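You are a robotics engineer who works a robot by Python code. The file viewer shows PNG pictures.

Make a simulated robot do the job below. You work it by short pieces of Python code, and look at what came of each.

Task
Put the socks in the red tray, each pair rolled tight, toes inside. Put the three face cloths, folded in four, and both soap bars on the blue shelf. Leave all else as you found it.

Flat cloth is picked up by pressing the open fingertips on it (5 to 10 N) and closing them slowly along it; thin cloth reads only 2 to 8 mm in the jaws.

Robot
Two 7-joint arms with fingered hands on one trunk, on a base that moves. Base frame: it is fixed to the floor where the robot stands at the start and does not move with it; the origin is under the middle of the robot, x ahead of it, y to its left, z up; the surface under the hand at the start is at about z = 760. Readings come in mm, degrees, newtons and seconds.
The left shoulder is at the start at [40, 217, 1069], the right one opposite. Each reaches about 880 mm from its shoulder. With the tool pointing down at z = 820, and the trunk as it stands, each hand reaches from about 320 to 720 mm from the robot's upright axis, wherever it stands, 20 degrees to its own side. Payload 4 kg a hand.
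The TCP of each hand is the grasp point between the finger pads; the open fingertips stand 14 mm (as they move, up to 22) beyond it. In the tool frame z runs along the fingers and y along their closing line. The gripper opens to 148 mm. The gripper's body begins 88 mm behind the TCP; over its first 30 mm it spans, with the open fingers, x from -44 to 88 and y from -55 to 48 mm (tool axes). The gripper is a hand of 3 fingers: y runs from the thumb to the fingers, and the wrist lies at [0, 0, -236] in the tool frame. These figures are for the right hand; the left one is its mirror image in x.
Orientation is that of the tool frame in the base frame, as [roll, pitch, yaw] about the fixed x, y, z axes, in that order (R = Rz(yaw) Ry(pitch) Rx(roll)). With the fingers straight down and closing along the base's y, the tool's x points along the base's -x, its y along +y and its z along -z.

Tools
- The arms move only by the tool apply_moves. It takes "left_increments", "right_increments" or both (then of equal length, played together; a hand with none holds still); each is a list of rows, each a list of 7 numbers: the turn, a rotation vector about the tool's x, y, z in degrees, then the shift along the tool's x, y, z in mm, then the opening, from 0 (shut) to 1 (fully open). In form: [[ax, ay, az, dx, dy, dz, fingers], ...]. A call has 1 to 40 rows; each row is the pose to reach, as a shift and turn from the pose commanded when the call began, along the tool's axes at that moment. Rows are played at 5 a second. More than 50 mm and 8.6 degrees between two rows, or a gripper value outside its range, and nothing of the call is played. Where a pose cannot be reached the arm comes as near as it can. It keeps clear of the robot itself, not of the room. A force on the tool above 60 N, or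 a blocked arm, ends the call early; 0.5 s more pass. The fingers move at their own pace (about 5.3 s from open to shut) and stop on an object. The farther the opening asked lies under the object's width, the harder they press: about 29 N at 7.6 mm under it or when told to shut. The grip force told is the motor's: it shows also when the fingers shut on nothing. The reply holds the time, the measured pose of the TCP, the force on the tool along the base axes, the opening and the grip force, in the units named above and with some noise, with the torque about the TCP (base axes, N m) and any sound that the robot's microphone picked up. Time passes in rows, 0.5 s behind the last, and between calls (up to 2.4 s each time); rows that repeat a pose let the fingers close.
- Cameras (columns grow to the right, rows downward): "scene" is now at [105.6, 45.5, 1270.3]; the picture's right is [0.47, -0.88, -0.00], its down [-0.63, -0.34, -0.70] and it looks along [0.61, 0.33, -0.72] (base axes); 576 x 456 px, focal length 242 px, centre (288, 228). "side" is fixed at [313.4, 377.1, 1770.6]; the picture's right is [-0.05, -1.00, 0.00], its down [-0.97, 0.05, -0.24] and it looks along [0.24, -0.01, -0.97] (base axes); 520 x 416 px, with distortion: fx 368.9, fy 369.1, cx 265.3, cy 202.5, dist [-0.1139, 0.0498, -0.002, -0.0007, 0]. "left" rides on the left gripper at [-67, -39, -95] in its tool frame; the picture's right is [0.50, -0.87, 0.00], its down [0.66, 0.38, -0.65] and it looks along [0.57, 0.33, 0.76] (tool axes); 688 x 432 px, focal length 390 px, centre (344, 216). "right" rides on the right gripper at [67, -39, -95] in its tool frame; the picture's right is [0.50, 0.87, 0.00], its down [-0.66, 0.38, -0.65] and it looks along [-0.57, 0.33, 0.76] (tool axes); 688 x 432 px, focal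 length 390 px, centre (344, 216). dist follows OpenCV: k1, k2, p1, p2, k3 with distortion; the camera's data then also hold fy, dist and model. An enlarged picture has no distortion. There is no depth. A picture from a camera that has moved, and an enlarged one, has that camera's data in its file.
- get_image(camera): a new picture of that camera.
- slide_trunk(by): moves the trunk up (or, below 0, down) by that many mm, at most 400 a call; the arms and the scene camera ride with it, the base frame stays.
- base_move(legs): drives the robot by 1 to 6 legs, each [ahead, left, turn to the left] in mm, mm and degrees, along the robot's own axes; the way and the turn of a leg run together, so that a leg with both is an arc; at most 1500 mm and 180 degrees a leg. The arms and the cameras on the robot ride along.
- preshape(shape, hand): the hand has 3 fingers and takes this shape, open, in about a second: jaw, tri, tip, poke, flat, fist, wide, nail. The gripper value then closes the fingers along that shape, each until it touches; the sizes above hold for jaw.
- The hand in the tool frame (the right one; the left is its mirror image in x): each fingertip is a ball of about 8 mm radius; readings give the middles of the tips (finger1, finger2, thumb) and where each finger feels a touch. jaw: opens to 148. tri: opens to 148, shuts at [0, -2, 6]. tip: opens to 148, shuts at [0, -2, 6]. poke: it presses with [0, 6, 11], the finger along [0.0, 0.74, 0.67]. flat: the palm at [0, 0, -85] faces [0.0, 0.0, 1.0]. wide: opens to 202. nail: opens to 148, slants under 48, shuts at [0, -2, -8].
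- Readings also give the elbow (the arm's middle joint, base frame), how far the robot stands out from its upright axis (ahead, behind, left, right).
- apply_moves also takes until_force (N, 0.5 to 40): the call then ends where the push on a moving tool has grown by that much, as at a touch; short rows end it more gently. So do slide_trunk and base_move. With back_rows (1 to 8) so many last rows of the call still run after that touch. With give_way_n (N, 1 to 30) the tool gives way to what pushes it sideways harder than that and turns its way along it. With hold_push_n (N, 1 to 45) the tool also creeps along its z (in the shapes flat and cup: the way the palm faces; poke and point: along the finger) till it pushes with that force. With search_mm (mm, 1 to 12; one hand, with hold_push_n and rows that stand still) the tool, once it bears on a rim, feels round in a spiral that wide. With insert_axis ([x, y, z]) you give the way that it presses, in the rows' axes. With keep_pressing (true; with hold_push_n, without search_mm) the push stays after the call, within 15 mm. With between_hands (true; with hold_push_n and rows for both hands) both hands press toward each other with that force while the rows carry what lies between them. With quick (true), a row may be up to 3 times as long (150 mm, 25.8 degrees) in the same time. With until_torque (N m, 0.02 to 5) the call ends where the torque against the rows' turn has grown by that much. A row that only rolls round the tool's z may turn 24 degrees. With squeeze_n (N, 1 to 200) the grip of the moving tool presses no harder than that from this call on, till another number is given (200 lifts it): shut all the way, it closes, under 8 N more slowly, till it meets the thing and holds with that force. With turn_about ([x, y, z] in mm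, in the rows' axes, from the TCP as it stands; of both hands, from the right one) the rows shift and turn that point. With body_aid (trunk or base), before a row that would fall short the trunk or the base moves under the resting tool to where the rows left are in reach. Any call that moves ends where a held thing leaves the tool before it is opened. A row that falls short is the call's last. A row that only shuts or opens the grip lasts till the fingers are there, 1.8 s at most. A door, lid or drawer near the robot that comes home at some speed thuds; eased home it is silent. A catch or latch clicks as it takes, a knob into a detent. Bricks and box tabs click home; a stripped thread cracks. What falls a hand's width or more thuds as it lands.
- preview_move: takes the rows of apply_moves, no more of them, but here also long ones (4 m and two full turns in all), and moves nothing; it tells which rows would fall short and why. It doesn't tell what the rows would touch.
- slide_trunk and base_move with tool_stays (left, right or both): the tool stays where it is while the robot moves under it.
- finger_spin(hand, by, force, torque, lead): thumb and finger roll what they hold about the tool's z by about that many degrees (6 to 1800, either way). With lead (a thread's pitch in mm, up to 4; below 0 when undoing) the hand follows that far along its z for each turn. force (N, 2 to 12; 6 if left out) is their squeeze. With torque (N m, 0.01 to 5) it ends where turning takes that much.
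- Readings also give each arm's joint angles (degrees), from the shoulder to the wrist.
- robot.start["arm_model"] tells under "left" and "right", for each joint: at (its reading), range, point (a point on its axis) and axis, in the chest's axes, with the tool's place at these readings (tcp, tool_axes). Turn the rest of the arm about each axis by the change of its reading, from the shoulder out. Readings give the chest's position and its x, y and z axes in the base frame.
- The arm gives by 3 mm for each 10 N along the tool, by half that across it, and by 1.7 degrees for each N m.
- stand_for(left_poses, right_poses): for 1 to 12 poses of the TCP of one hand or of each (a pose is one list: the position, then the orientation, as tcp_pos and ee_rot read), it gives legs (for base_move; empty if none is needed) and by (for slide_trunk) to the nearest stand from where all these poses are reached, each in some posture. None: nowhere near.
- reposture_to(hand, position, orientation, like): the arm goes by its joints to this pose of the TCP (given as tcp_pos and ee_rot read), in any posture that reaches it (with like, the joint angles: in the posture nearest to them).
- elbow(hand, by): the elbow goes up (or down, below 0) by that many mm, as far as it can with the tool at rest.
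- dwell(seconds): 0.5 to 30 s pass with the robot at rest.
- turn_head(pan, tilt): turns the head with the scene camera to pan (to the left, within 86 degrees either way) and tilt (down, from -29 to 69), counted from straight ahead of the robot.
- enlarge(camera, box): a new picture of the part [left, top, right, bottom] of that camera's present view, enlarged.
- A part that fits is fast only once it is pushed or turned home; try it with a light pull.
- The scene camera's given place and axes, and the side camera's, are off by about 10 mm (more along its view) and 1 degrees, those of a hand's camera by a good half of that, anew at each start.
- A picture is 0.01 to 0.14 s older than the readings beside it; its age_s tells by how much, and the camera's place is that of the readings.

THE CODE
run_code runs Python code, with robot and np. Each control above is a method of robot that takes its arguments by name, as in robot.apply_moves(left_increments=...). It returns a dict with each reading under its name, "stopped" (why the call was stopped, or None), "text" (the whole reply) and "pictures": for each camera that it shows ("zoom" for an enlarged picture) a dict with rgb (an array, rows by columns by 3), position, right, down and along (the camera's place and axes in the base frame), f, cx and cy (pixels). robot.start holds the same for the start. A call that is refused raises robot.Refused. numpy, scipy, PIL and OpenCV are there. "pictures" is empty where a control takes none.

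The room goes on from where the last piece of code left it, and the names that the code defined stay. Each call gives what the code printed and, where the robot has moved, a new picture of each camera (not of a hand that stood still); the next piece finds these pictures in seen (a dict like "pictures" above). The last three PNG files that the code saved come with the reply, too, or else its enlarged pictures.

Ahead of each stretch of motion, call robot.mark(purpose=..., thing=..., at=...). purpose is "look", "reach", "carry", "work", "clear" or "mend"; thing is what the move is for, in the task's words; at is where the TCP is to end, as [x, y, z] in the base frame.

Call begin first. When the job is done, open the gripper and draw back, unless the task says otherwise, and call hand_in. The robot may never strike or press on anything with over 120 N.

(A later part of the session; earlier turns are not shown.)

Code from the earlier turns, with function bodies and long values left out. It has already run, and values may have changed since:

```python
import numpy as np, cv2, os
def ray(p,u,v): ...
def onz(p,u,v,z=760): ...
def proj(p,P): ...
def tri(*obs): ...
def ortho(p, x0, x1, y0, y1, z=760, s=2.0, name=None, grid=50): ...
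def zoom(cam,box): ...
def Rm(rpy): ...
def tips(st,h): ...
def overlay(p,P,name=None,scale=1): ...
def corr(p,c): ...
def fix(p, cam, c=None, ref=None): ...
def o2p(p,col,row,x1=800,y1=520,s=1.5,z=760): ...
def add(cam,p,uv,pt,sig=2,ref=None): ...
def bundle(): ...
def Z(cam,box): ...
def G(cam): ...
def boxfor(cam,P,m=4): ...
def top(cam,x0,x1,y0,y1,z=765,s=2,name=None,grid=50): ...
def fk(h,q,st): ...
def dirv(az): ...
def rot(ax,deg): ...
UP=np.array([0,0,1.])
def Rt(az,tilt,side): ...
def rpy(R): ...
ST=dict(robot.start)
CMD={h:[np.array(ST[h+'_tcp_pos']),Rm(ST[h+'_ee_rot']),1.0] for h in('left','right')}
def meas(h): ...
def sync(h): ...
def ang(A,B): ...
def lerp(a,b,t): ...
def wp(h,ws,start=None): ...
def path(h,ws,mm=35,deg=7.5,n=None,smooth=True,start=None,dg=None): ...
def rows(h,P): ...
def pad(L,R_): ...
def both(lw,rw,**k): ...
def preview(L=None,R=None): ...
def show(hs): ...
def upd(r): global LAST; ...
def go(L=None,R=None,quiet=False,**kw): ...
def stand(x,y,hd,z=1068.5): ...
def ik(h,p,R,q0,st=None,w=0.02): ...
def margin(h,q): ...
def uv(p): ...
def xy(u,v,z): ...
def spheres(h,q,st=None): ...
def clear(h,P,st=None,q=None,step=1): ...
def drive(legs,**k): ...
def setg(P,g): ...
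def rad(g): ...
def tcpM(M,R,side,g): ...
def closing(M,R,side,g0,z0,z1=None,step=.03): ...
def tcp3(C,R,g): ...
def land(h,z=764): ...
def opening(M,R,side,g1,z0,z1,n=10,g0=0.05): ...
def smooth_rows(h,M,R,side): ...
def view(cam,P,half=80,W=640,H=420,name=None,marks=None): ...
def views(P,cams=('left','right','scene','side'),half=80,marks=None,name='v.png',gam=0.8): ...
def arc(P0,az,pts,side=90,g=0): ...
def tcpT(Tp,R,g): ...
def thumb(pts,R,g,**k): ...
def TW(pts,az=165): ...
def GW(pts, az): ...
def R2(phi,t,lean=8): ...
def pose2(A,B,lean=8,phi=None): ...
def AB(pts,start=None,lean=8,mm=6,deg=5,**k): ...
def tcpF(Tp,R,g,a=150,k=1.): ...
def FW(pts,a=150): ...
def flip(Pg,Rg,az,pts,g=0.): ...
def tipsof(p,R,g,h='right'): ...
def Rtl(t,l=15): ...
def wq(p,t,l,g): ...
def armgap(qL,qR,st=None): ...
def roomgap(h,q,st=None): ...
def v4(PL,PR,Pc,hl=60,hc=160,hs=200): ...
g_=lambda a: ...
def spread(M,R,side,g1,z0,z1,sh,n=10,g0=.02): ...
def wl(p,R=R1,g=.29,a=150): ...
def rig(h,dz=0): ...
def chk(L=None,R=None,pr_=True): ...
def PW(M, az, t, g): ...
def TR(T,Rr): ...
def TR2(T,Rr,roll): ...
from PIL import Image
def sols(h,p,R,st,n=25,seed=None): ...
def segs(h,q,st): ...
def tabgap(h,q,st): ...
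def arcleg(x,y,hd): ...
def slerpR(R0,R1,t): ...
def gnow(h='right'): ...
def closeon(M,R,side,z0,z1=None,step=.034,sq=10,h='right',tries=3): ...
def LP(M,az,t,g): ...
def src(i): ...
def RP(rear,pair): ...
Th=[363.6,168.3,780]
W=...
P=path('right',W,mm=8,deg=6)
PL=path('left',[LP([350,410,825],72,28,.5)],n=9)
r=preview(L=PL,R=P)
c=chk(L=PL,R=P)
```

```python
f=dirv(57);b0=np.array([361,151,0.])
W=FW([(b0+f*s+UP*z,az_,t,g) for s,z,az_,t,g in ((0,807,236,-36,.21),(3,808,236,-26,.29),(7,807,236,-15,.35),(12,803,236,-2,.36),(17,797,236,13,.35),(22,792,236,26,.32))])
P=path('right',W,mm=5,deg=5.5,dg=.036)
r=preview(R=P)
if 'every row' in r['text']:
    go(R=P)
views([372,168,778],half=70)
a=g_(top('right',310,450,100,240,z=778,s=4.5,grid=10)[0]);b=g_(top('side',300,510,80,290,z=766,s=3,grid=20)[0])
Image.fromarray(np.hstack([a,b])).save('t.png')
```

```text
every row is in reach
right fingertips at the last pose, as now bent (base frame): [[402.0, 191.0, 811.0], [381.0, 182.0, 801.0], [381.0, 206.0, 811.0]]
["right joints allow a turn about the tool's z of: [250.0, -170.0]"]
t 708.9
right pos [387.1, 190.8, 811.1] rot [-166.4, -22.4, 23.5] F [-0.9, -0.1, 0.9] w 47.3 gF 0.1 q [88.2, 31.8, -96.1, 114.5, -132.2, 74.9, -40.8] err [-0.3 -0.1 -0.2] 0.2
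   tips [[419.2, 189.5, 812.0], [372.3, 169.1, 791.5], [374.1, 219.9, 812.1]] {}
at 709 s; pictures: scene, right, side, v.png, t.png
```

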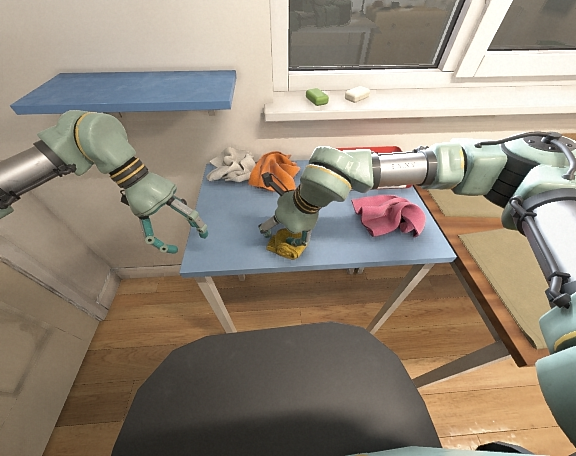

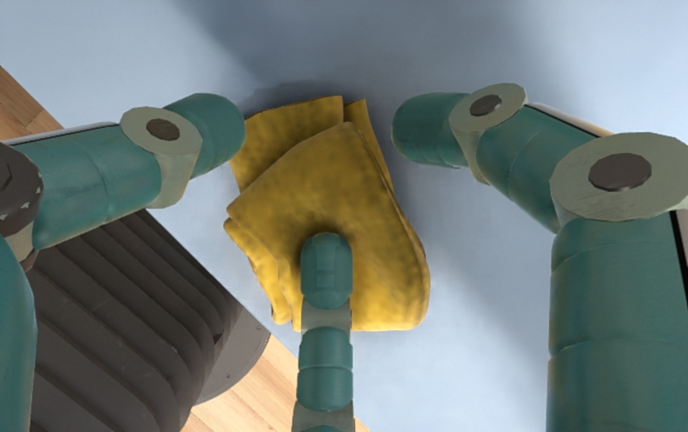

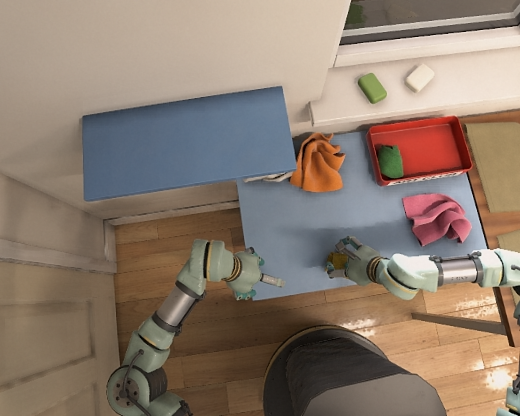

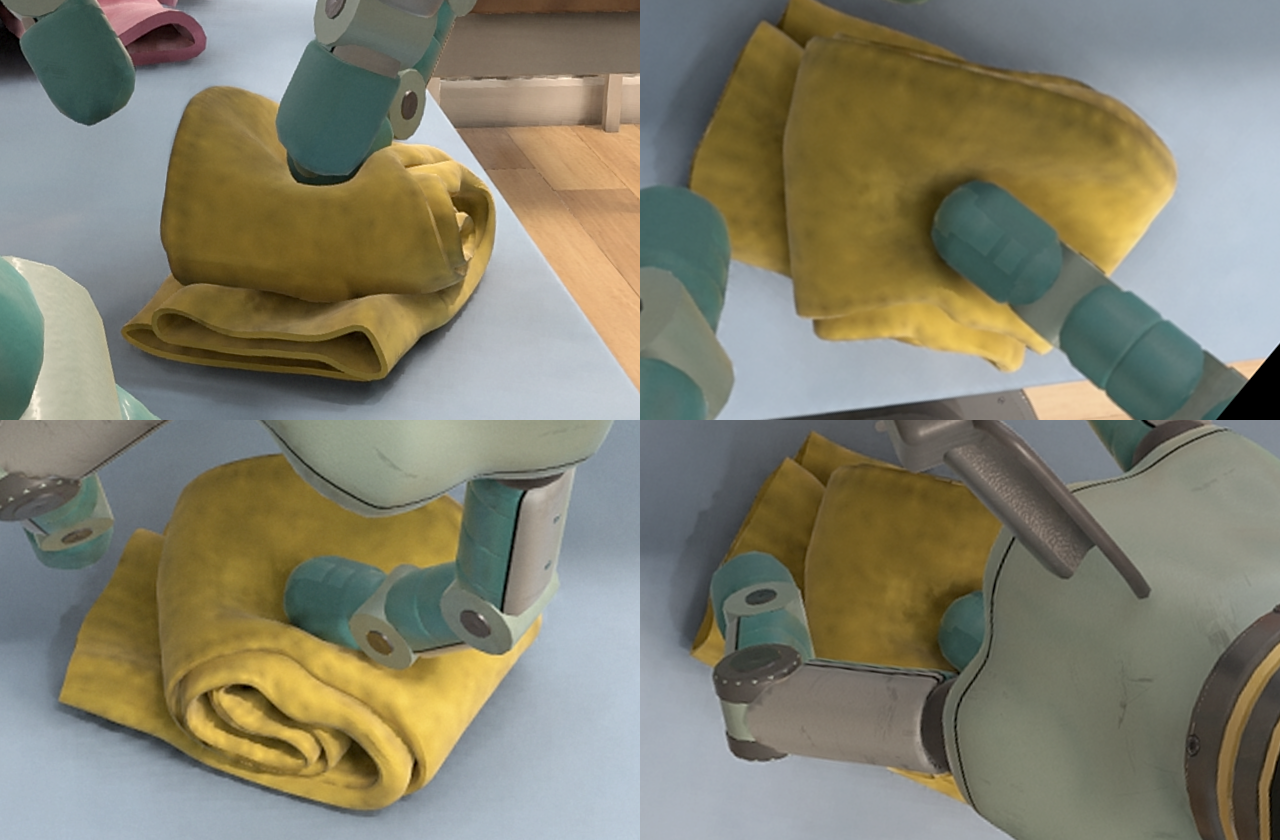

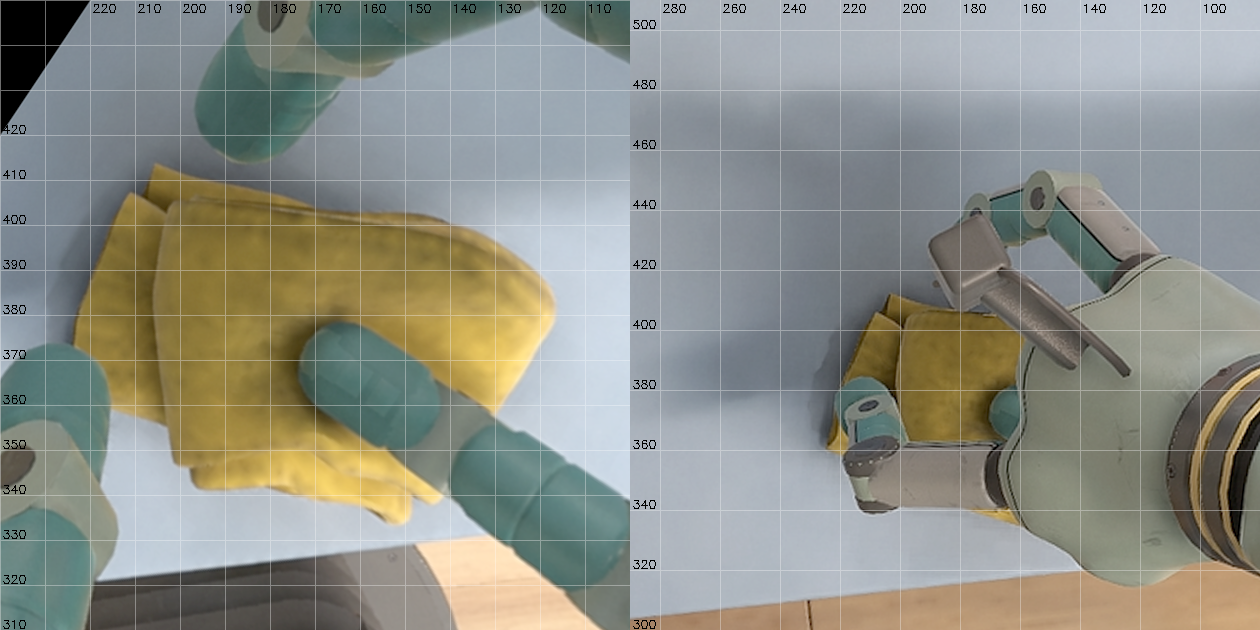

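```python
Rg=Rt(162,15,210);Mg=np.array([380.5,171.5,0.])
W=[(tcpF([372,167,806],Rt(236,22,150),.42),Rt(236,22,150),.42),(tcpM(Mg+UP*818,Rg,210,.76),Rg,.76)]
P=path('right',W,mm=7,deg=5,dg=.036)
r=preview(R=P)
if 'every row' in r['text']:
    robot.mark(purpose='reach',thing='yellow sock roll',at=tcpM(Mg+UP*775,Rg,210,.3).round().tolist())
    go(R=P)
views([375,170,778],half=70)
a=g_(top('right',310,450,100,240,z=775,s=4.5,grid=10)[0]);b=g_(top('scene',310,450,100,240,z=775,s=4.5,grid=10)[0])
Image.fromarray(np.hstack([a,b])).save('t.png')
```

```text
every row is in reach
right fingertips at the last pose, as now bent (base frame): [[438.0, 152.0, 835.0], [386.0, 140.0, 823.0], [404.0, 193.0, 823.0]]
["right joints allow a turn about the tool's z of: [240.0, -140.0]"]
t 712.1
right pos [407.8, 162.1, 832.7] rot [172.4, -13.0, 13.0] F [-0.4, 0.7, -0.2] w 109.9 gF 0.1 q [100.5, 18.5, -105.5, 102.2, -127.0, 97.3, -38.6] err [-0.7 -0.3  0.6] 0.2
   tips [[467.7, 142.8, 843.3], [362.9, 118.6, 818.9], [396.7, 224.1, 818.6]] {}
at 712 s; pictures: scene, right, side, v.png, t.png
```

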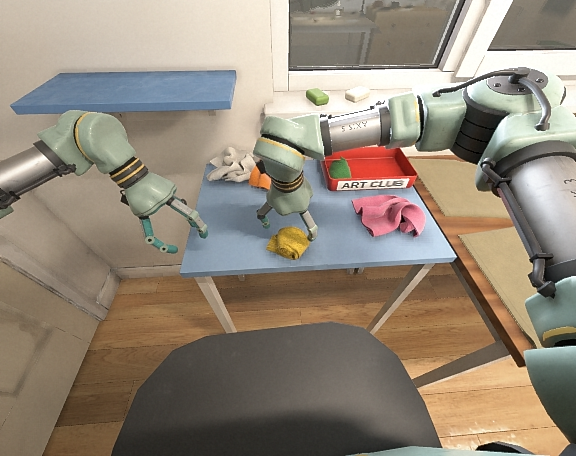

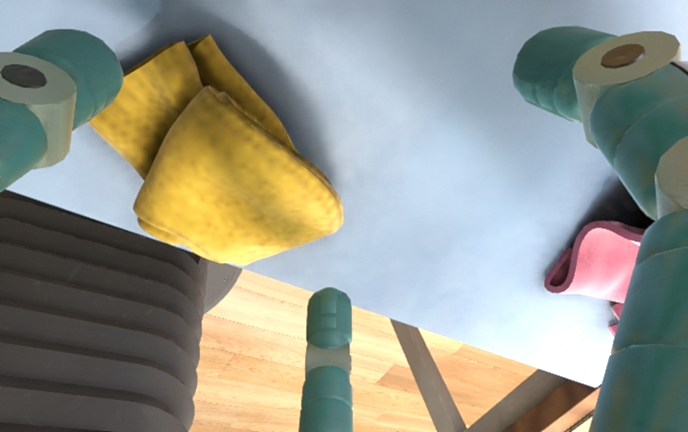

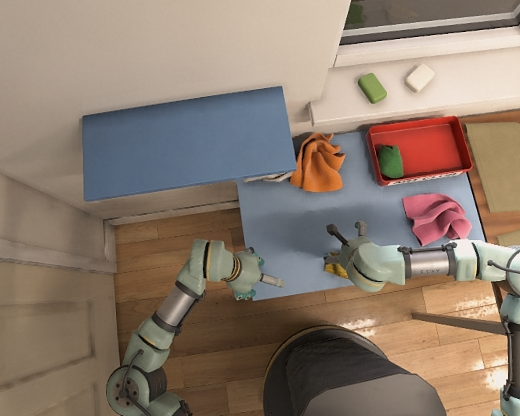

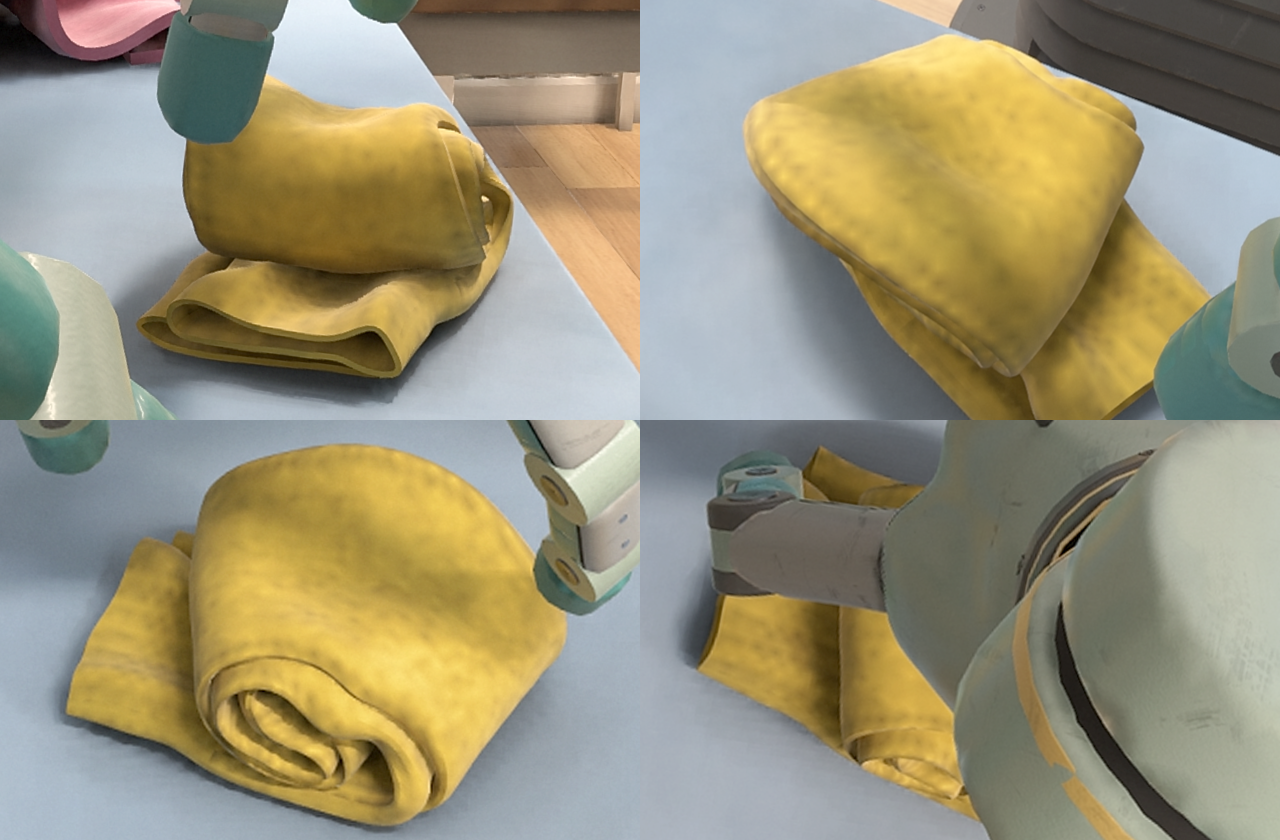

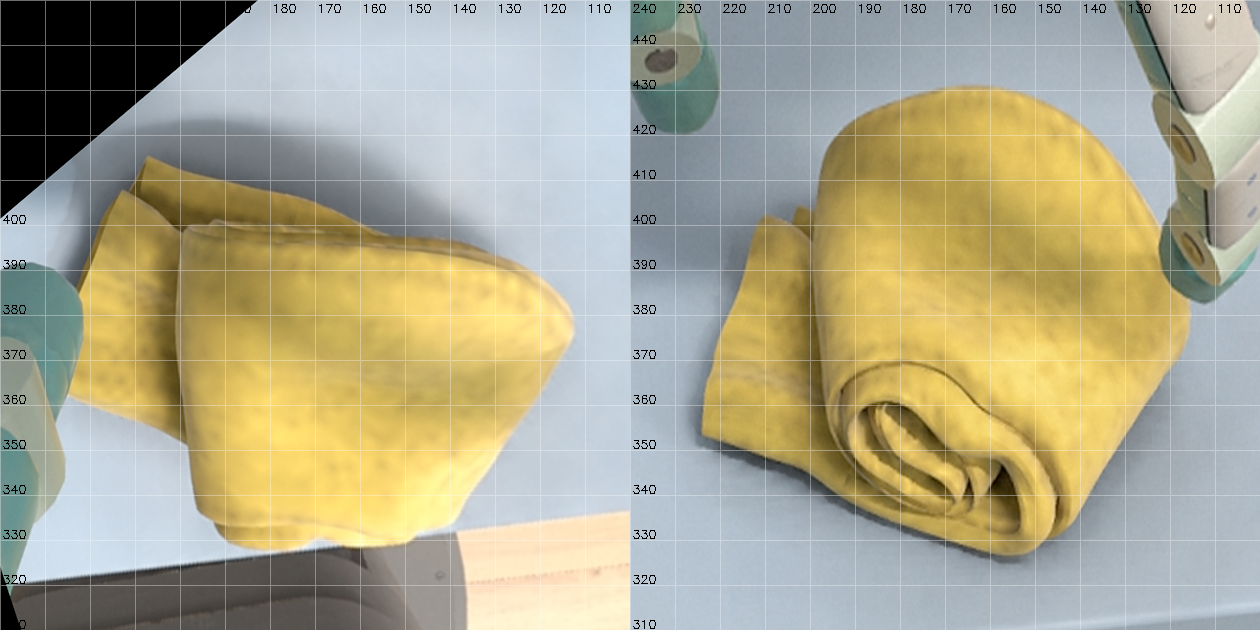

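```python
Mg=np.array([375,172,0.]);fg=dirv(72)
P=path('right',[(tcpM(Mg+UP*800,Rg,210,.81),Rg,.81),(tcpM(Mg+UP*770,Rg,210,.81),Rg,.81)],mm=8,dg=.036,smooth=False)
gs=np.arange(.78,.24,-.033)
for i,g in enumerate(gs):
    f_=i/(len(gs)-1);z=770+max(0,f_-.35)/.65*11
    P.append([tcpM(Mg-fg*12*f_+UP*z,Rg,210,g+.02),Rg,g])
P.append([tcpM(Mg-fg*12+UP*781,Rg,210,gs[-1]),Rg,gs[-1]])
r=preview(R=P)
if 'every row' in r['text']:
    go(R=P,squeeze_n=4)
views([372,165,782],half=70)
```

```text
every row is in reach
right fingertips at the last pose, as now bent (base frame): [[442.0, 137.0, 802.0], [337.0, 113.0, 777.0], [371.0, 219.0, 777.0]]
["right joints allow a turn about the tool's z of: [230.0, -150.0]"]
t 717.9
right pos [381.8, 157.3, 790.2] rot [172.4, -13.0, 13.0] F [1.1, 0.6, -0.4] w 36.0 gF 2.3 q [96.4, 18.8, -107.6, 107.7, -132.0, 95.7, -31.3] err [-0.3  0.2 -0. ] 0.2
   tips [[402.4, 150.0, 791.6], [366.1, 140.3, 781.9], [377.7, 179.5, 782.7]] {}
at 718 s; pictures: scene, right, side, v.png
```

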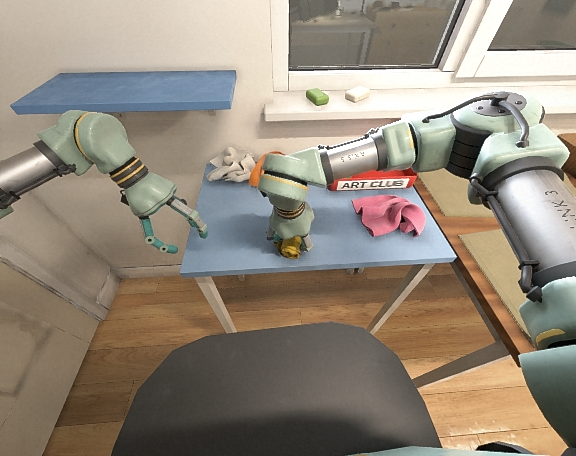

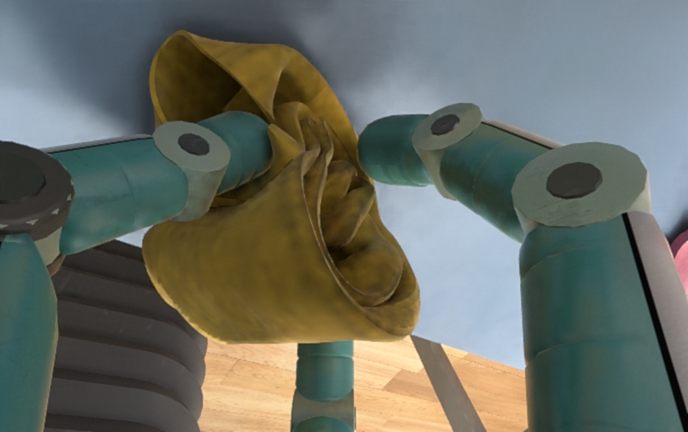

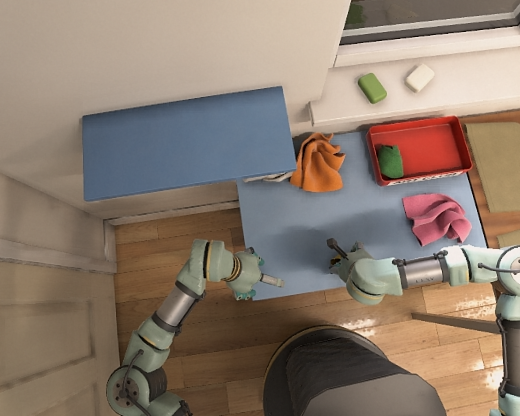

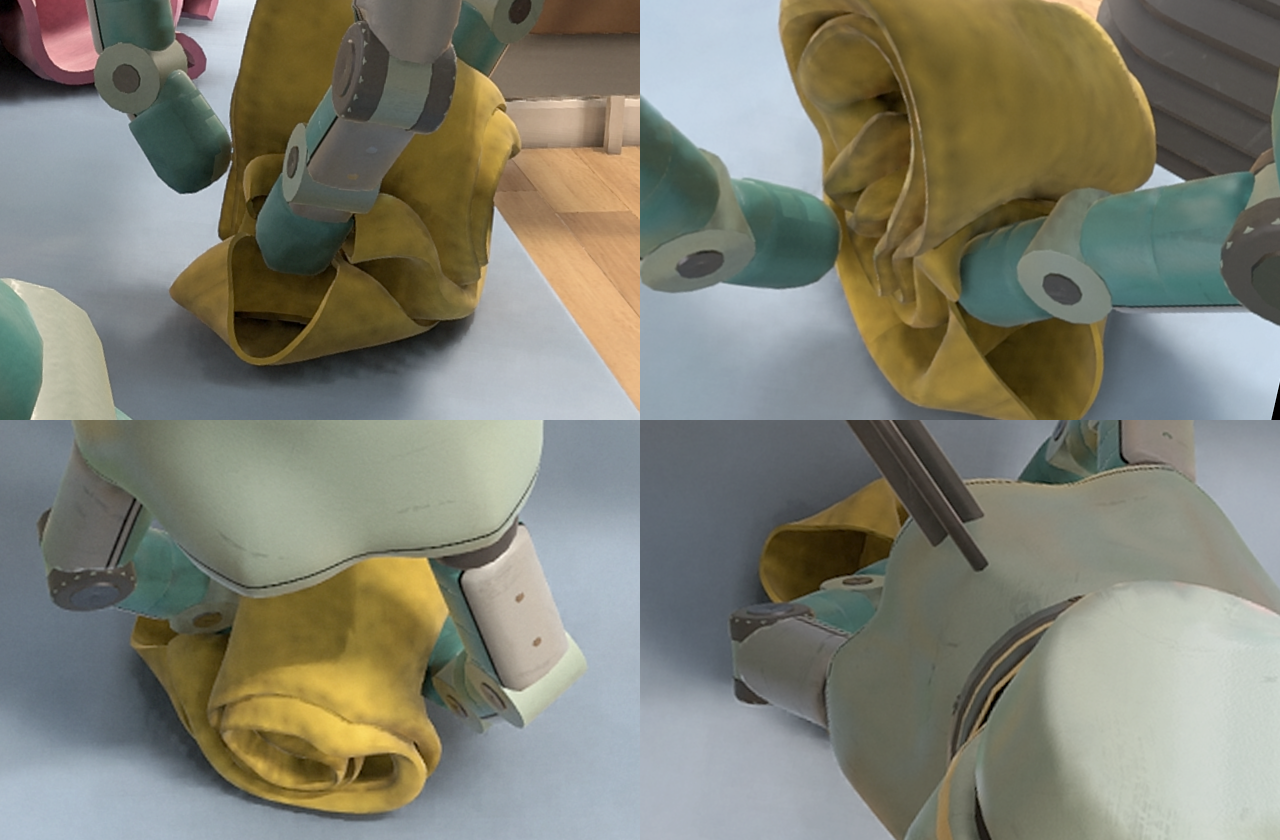

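```python
a=g_(top('side',590,810,-240,90,z=766,s=3,grid=20)[0]);Image.fromarray(a).save('a.png')
Fy=dirv(96.2)
def Ry_(t,l=15): return rot(np.cross(UP,Fy),t)@Rt(186.2,l,210)
for bx,by,h_ in ((-20,60,10),(0,60,10),(-20,50,0),(-40,50,10),(-20,60,20)):
    st2=stand(bx,by,h_)
    for t in (38,0):
        q,e=ik('right',np.array([690,-160,800.]),Ry_(t),[90,20,-95,60,-130,100,-50],st2)
        print(bx,by,h_,t,q.round(),round(e,1),roomgap('right',q,st2),end=' | ')
    print()
```

```text
-20 60 10 38 [  97.   22. -125.   66. -138.   97. -101.] 0.0 (45, 'palm', 'sill') | -20 60 10 0 [  89.   41.  -96.   67. -120.   83. -112.] 0.0 (23, 'cam', 'sill') | 
0 60 10 38 [  98.   24. -126.   73. -138.   98.  -97.] 0.0 (45, 'palm', 'sill') | 0 60 10 0 [  89.   44.  -97.   74. -121.   83. -108.] 0.0 (23, 'cam', 'sill') | 
-20 50 0 38 [  92.    5. -121.   48. -137.   96. -111.] 0.0 (45, 'palm', 'sill') | -20 50 0 0 [  87.   22.  -94.   51. -119.   84. -120.] 0.0 (23, 'cam', 'sill') | 
-40 50 10 38 [  94.   19. -123.   57. -137.   96. -106.] 0.0 (45, 'palm', 'sill') | -40 50 10 0 [  88.   37.  -95.   59. -119.   84. -116.] 0.0 (23, 'cam', 'sill') | 
-20 60 20 38 [ 101.   37. -129.   79. -140.   99.  -95.] 0.0 (45, 'palm', 'sill') | -20 60 20 0 [  90.   57.  -98.   79. -122.   83. -107.] 0.0 (23, 'cam', 'sill') |
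at 718 s; pictures: a.png
```

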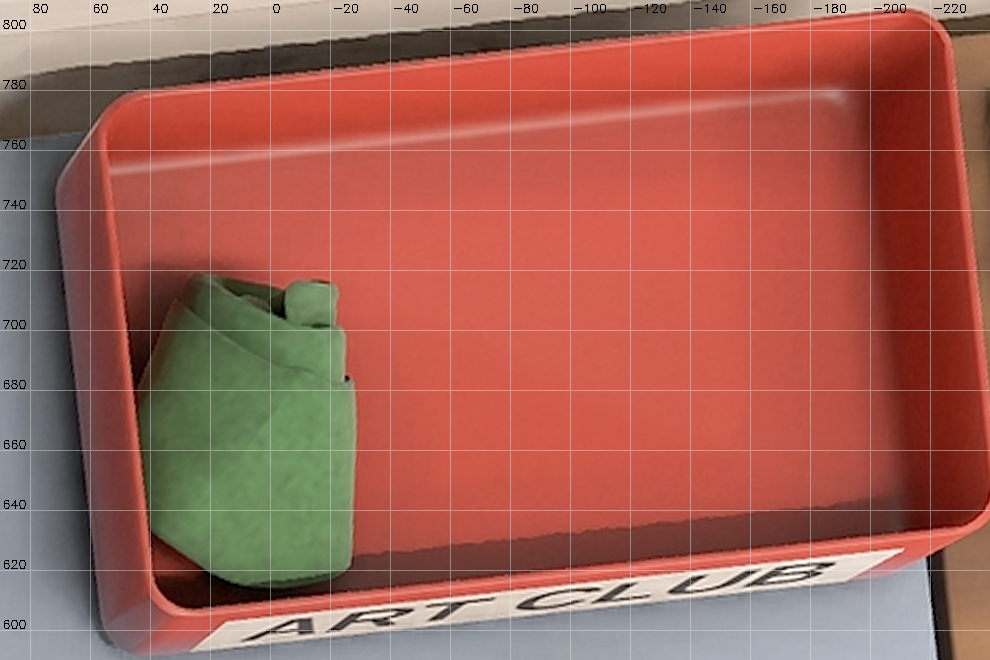

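```python
p0=CMD['right'][0].copy();gg=CMD['right'][2]
PR=path('right',[(p0+[2,0,30],Rg,gg),(p0+[25,-15,95],rot(UP,12)@Rg,gg)],mm=14,deg=5)
PL=path('left',[LP([275,385,850],60,15,.5)],n=len(PR))
r=preview(L=PL,R=PR);c=chk(L=PL,R=PR)
st2=stand(-30,55,10);d=np.array([88.5,-97.5,0])
robot.mark(purpose='carry',thing='yellow sock roll',at=[690,-165,800])
go(L=PL,R=PR)
print(roomgap('left',np.array(ST['left_joint angles']),st2),roomgap('right',np.array(ST['right_joint angles']),st2))
if ST['right_grip_width']>20:
    drive([arcleg(-30,55,10)])
views(np.array(ST['right_tcp_pos'])+[-15,0,5],cams=('left','scene'),half=70)
```

```text
every row is in reach
left fingertips at the last pose, as now bent (base frame): [[241.0, 404.0, 850.0], [243.0, 328.0, 868.0], [309.0, 365.0, 850.0]]
right fingertips at the last pose, as now bent (base frame): [[428.0, 140.0, 887.0], [395.0, 123.0, 878.0], [399.0, 163.0, 878.0]]
arms (141, 'palm', 'cam', 2) room (94, 'wrist2', 'shelf', 'left', 0) qL [  87.   45.  -82.  114. -111.  107.   27.] qR [ 107.   23. -104.  105. -122.   96.  -53.]
["left joints allow a turn about the tool's z of: [190.0, -180.0]", "right joints allow a turn about the tool's z of: [240.0, -140.0]", 'stopped in row 4 (right hand): the held thing left the tool; the commanded pose is now the measured one']
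STOPPED stopped in row 4 (right hand): the held thing left the tool; the commanded pose is now the measured one off: [('left', array([ 44.5,  14.3, -11. ]), np.float64(9.9)), ('right', array([-18.2,  11.2, -52. ]), np.float64(9.2))]
t 719.2
left pos [309.4, 381.8, 850.6] rot [168.8, -19.2, -81.2] F [0.2, 0.5, 0.3] w 73.4 gF 0.0 q [84.0, 44.9, -80.5, 101.8, -106.2, 104.3, 22.3] err [0.  0.1 0.1] 0.0
   tips [[280.3, 413.9, 836.6], [292.5, 340.7, 862.4], [353.4, 384.2, 837.0]] {}
right pos [388.9, 153.3, 833.2] rot [172.4, -13.0, 15.7] F [0.6, -0.8, -0.3] w 37.7 gF 0.0 q [101.3, 20.3, -106.0, 107.9, -127.4, 96.7, -37.3] err [ 0.1 -0.1 -0.1] 0.0
   tips [[414.5, 146.3, 835.0], [371.0, 134.3, 824.0], [384.3, 178.0, 824.0]] {}
(56, 'wrist2', 'shelf') (99, '', '')
None [-33.2, 52.4, 9.8] [-25.6, 54.1, 1068.2]
at 725 s; pictures: scene, right, left, side, v.png
```

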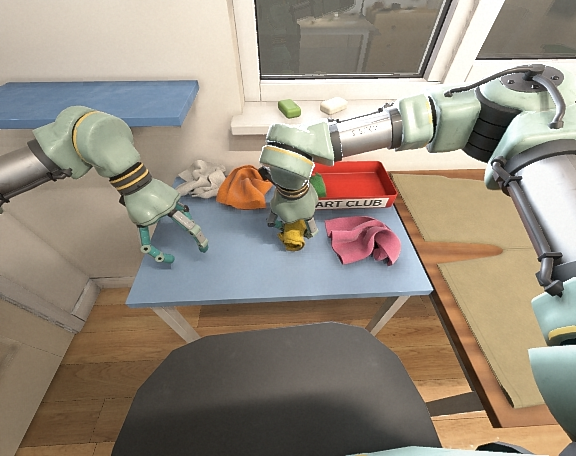

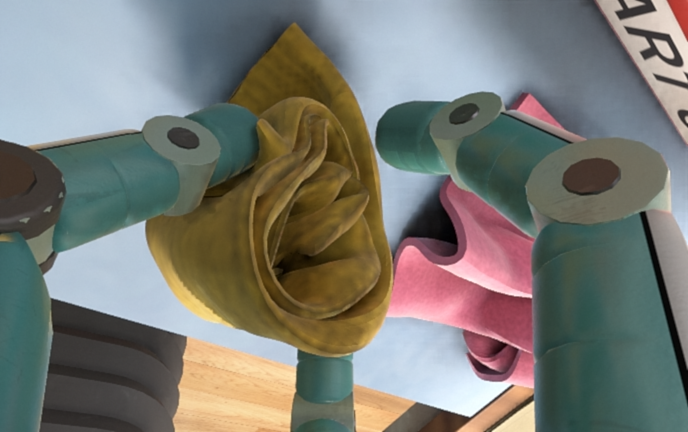

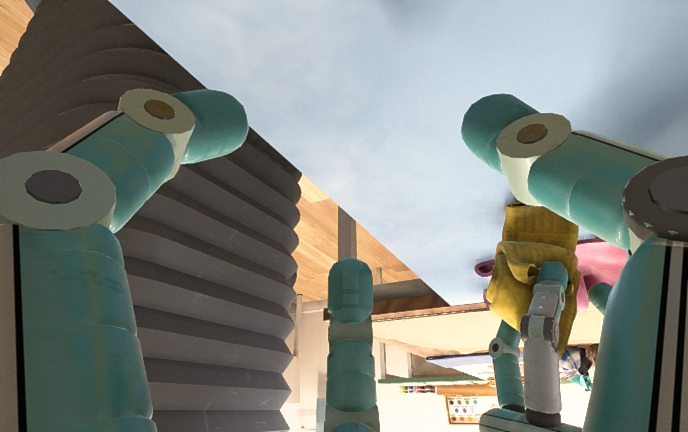

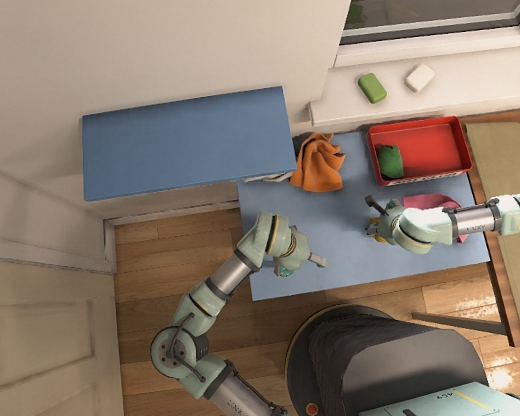

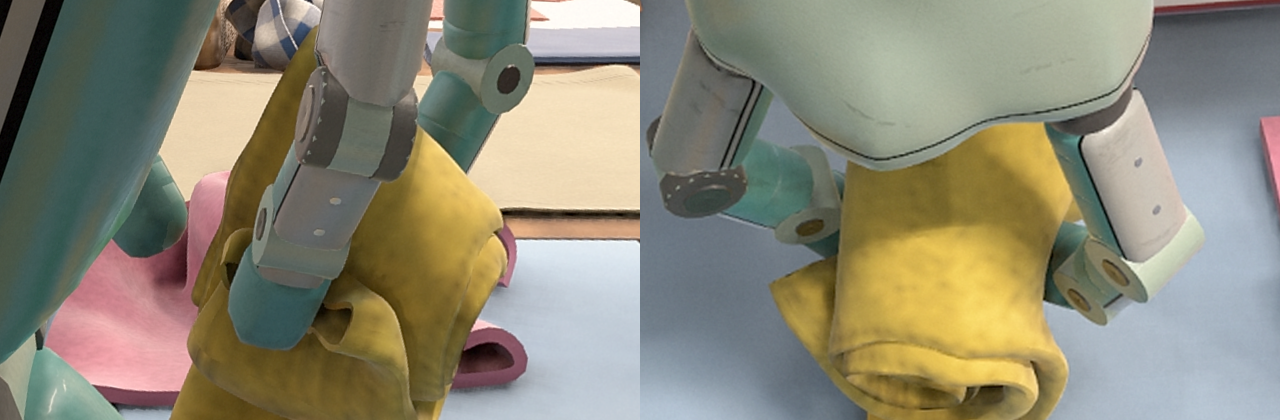

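```python
gg=.235;p0=CMD['right'][0].copy();R0=CMD['right'][1].copy()
def YW(M,t,l=15,g=gg): R=Ry_(t,l);return (tcpM(M,R,210,g),R,g)
W=[(p0+[3,-3,60],R0,gg),YW([590,-40,900],10),YW([680,-112,890],25),YW([684,-120,850],30)]
P=path('right',W,mm=22,deg=6)
P2=path('right',[YW([685,-128,825],33),YW([688,-155,802],38),YW([689,-166,793],38)],mm=9,deg=4,start=P[-1])
r=preview(R=P+P2);c=chk(R=P+P2)
if 'every row' in r['text'] and min(c)>10:
    r=go(R=P)
views([684,-120,820],cams=('left','right','scene','side'),half=100)
```

```text
every row is in reach
right fingertips at the last pose, as now bent (base frame): [[725.0, -156.0, 802.0], [690.0, -184.0, 808.0], [686.0, -148.0, 779.0]]
arms (141, 'palm', 'cam', 0) room (14, 'cam', 'sill', 'right', 16) qL [  84.   45.  -80.  102. -106.  104.   22.] qR [  97.   16. -131.   56. -128.   91. -103.]
["right joints allow a turn about the tool's z of: [290.0, -70.0]"]
t 729.2
right pos [694.1, -114.4, 858.1] rot [147.1, 3.0, 39.1] F [0.8, 1.2, -0.9] w 34.2 gF 0.1 q [104.2, 16.7, -126.7, 60.1, -122.0, 93.5, -105.0] err [-0.1 -0.1  0.2] 0.3
   tips [[721.2, -111.8, 859.3], [685.4, -139.5, 861.2], [681.7, -101.2, 837.9]] {}
at 729 s; pictures: scene, right, side, v.png
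```

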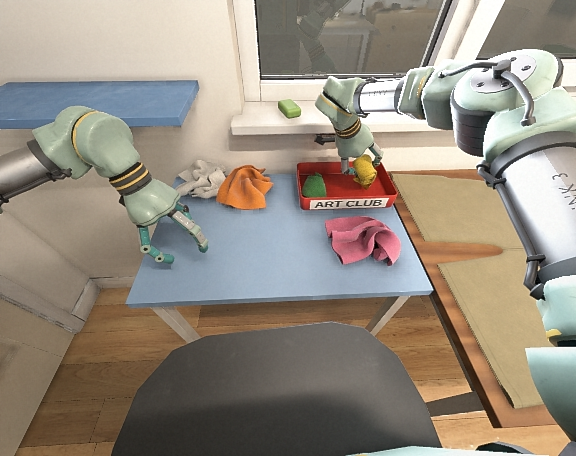

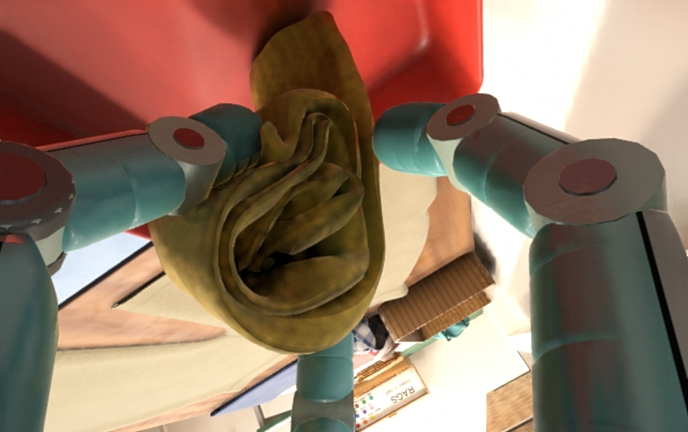

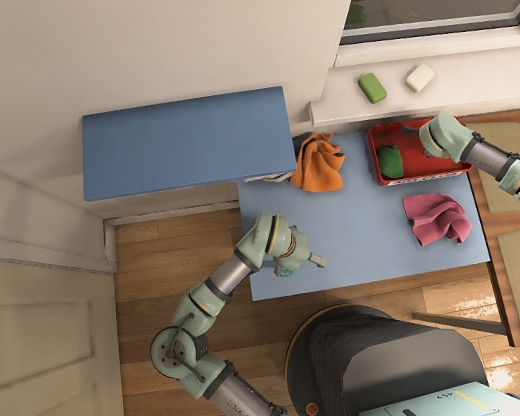

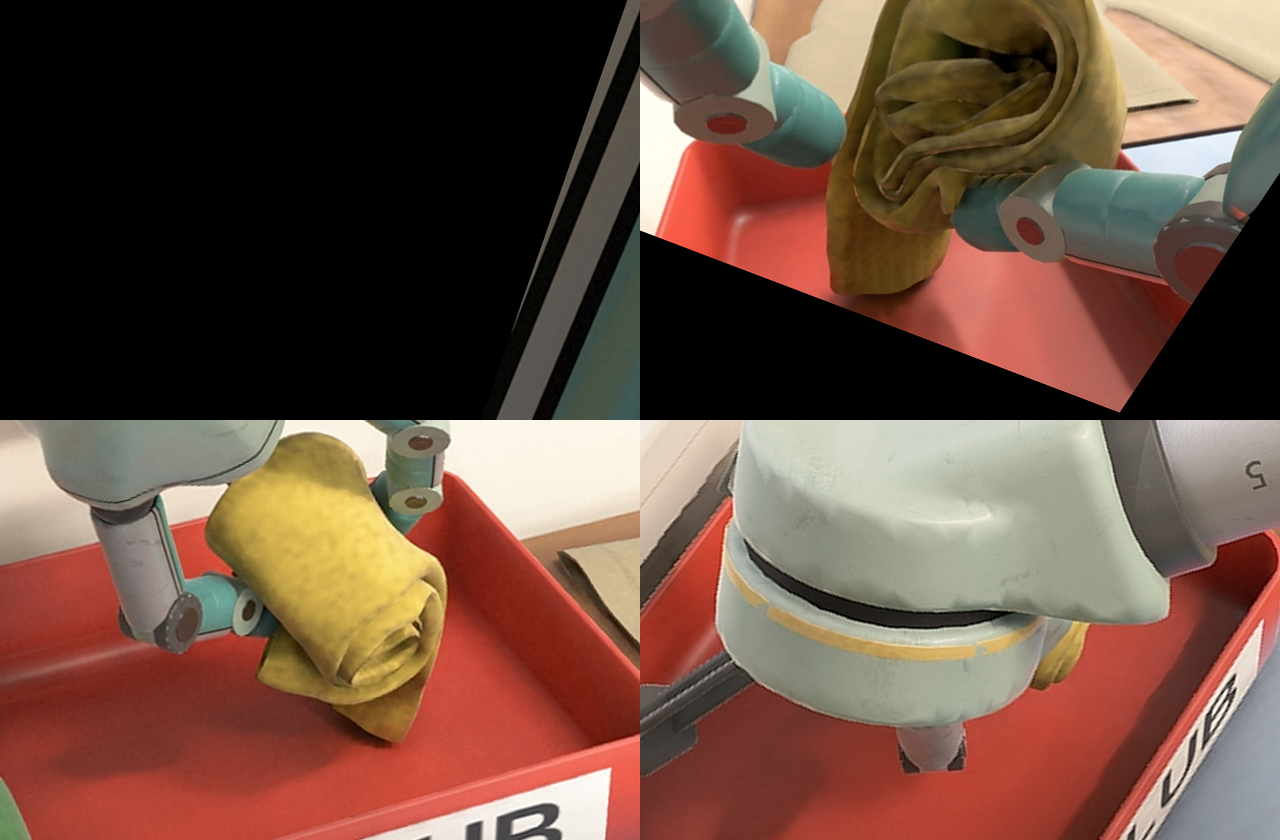

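```python
P2=path('right',[YW([686,-134,840],32),YW([688,-154,818],36),YW([689,-166,800],38),YW([689,-168,793],38)],mm=8,deg=4)
r=preview(R=P2);c=chk(R=P2)
if 'every row' in r['text'] and min(c)>10:
    r=go(R=P2,until_force=6)
views([684,-165,795],cams=('right','scene'),half=80)
```

```text
every row is in reach
right fingertips at the last pose, as now bent (base frame): [[725.0, -158.0, 802.0], [690.0, -185.0, 808.0], [687.0, -151.0, 779.0]]
arms (295, 'palm', 'wrist', 0) room (14, 'cam', 'sill', 'right', 0) qL [  84.   45.  -80.  102. -106.  104.   22.] qR [  97.   16. -132.   56. -127.   90. -103.]
["right joints allow a turn about the tool's z of: [290.0, -70.0]"]
t 732.9
right pos [698.8, -161.1, 800.8] rot [140.2, 7.4, 38.5] F [1.6, 0.7, -1.4] w 34.2 gF 0.1 q [98.3, 16.7, -132.0, 58.4, -127.4, 90.2, -101.4] err [-0.2  0.2  0.6] 0.2
   tips [[725.9, -158.3, 802.0], [690.1, -185.5, 807.3], [686.7, -150.9, 778.7]] {}
at 733 s; pictures: scene, right, side, v.png
```

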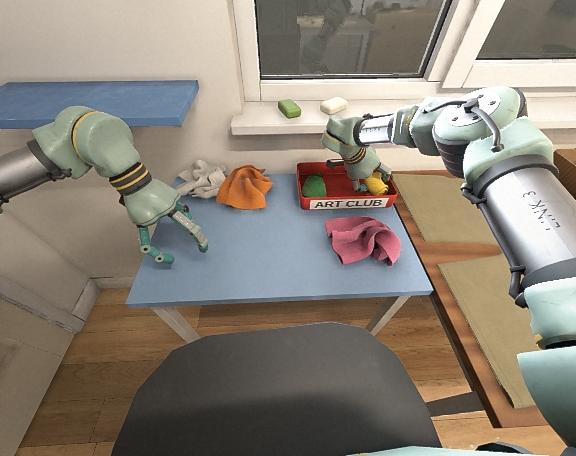

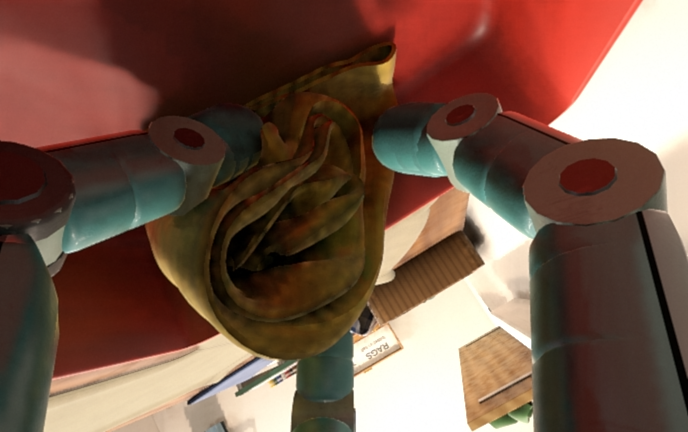

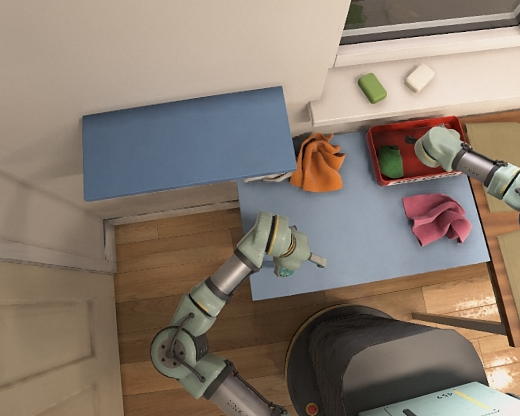

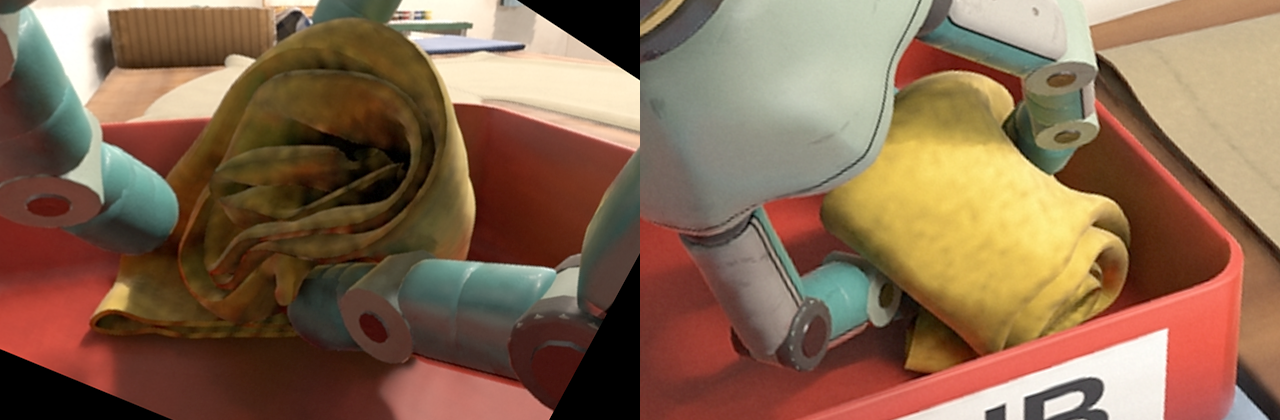

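```python
def yq(p,t,l,g): R=Ry_(t,l);return (tcpF(p,R,g),R,g)
W=[yq([690,-184,812],38,16,.33),yq([689,-181,820],38,17,.44),yq([687,-175,828],35,19,.57)]
P=path('right',W,mm=6,deg=5,dg=.034)
W2=[yq([682,-170,850],30,21,.6),yq([655,-165,895],15,23,.6)]
P+=path('right',W2,mm=14,deg=5,start=P[-1])
for w in P[::3]: print(round(w[2],2),tipsof(*w).round().tolist())
r=preview(R=P);c=chk(R=P)
if 'every row' in r['text'] and min(c)>8:
    robot.mark(purpose='clear',thing='yellow sock roll',at=P[-1][0].round().tolist())
    r=go(R=P)
views([684,-170,785],cams=('right','scene','side'),half=80)
```

```text
0.27 [[728.0, -155.0, 802.0], [691.0, -185.0, 808.0], [686.0, -147.0, 779.0]]
0.37 [[737.0, -144.0, 808.0], [690.0, -183.0, 815.0], [684.0, -135.0, 777.0]]
0.47 [[745.0, -132.0, 815.0], [688.0, -180.0, 822.0], [682.0, -121.0, 777.0]]
0.57 [[752.0, -118.0, 823.0], [687.0, -175.0, 828.0], [679.0, -104.0, 778.0]]
0.6 [[743.0, -109.0, 863.0], [677.0, -170.0, 858.0], [668.0, -89.0, 817.0]]
0.6 [[727.0, -106.0, 901.0], [660.0, -166.0, 886.0], [651.0, -81.0, 858.0]]
every row is in reach
right fingertips at the last pose, as now bent (base frame): [[696.0, -111.0, 904.0], [664.0, -140.0, 895.0], [660.0, -97.0, 882.0]]
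arms (282, 'palm', 'wrist', 9) room (23, 'cam', 'sill', 'right', 10) qL [  84.   45.  -80.  102. -106.  104.   22.] qR [ 110.   31. -119.   80. -122.   85.  -94.]
["right joints allow a turn about the tool's z of: [290.0, -80.0]"]
t 736.9
right pos [670.8, -115.4, 900.2] rot [155.2, -11.6, 41.7] F [0.7, 0.3, -1.1] w 88.2 gF 0.0 q [110.2, 32.0, -118.0, 81.1, -123.1, 85.7, -93.9] err [-0.7 -0.4  1.7] 0.2
   tips [[720.0, -106.0, 915.0], [654.7, -164.6, 896.8], [645.7, -78.4, 873.5]] {}
at 737 s; pictures: scene, right, side, v.png
```

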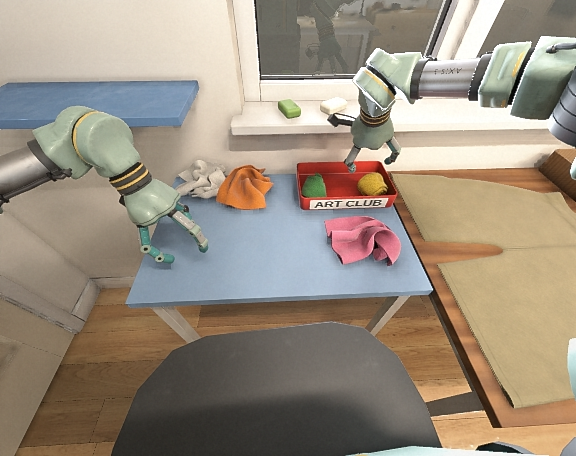

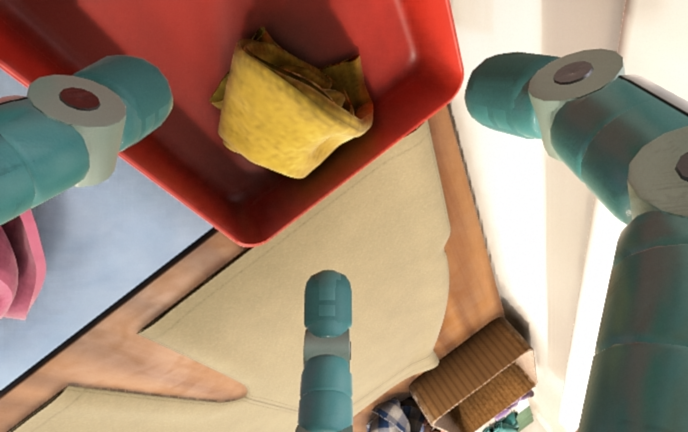

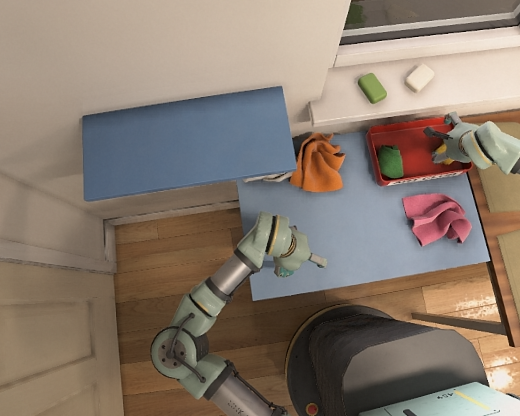

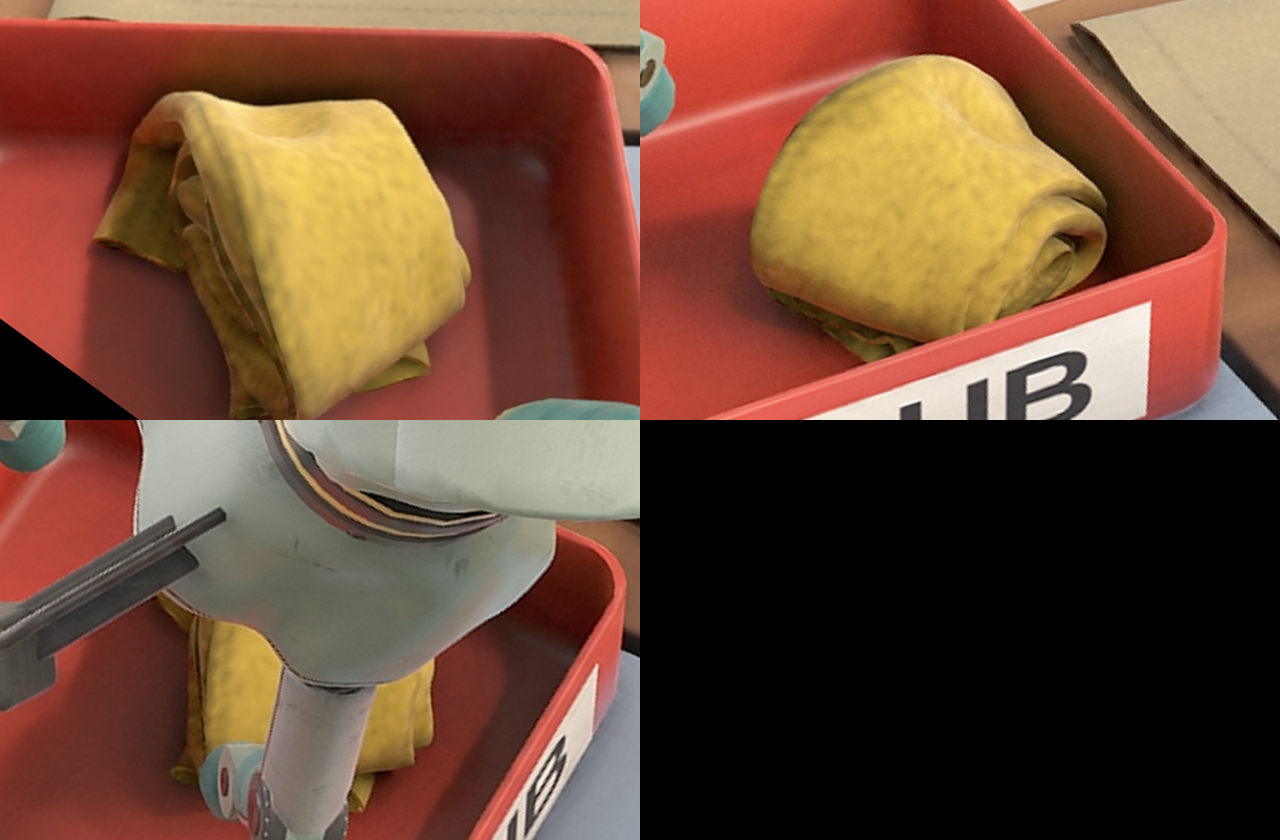

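```python
views([665,12,785],cams=('scene','side','left'),half=75,name='a.png')
a=g_(top('side',590,760,-70,80,z=790,s=4.5,grid=10)[0]);Image.fromarray(a).save('b.png')
```

```text
at 737 s; pictures: a.png, b.png
```

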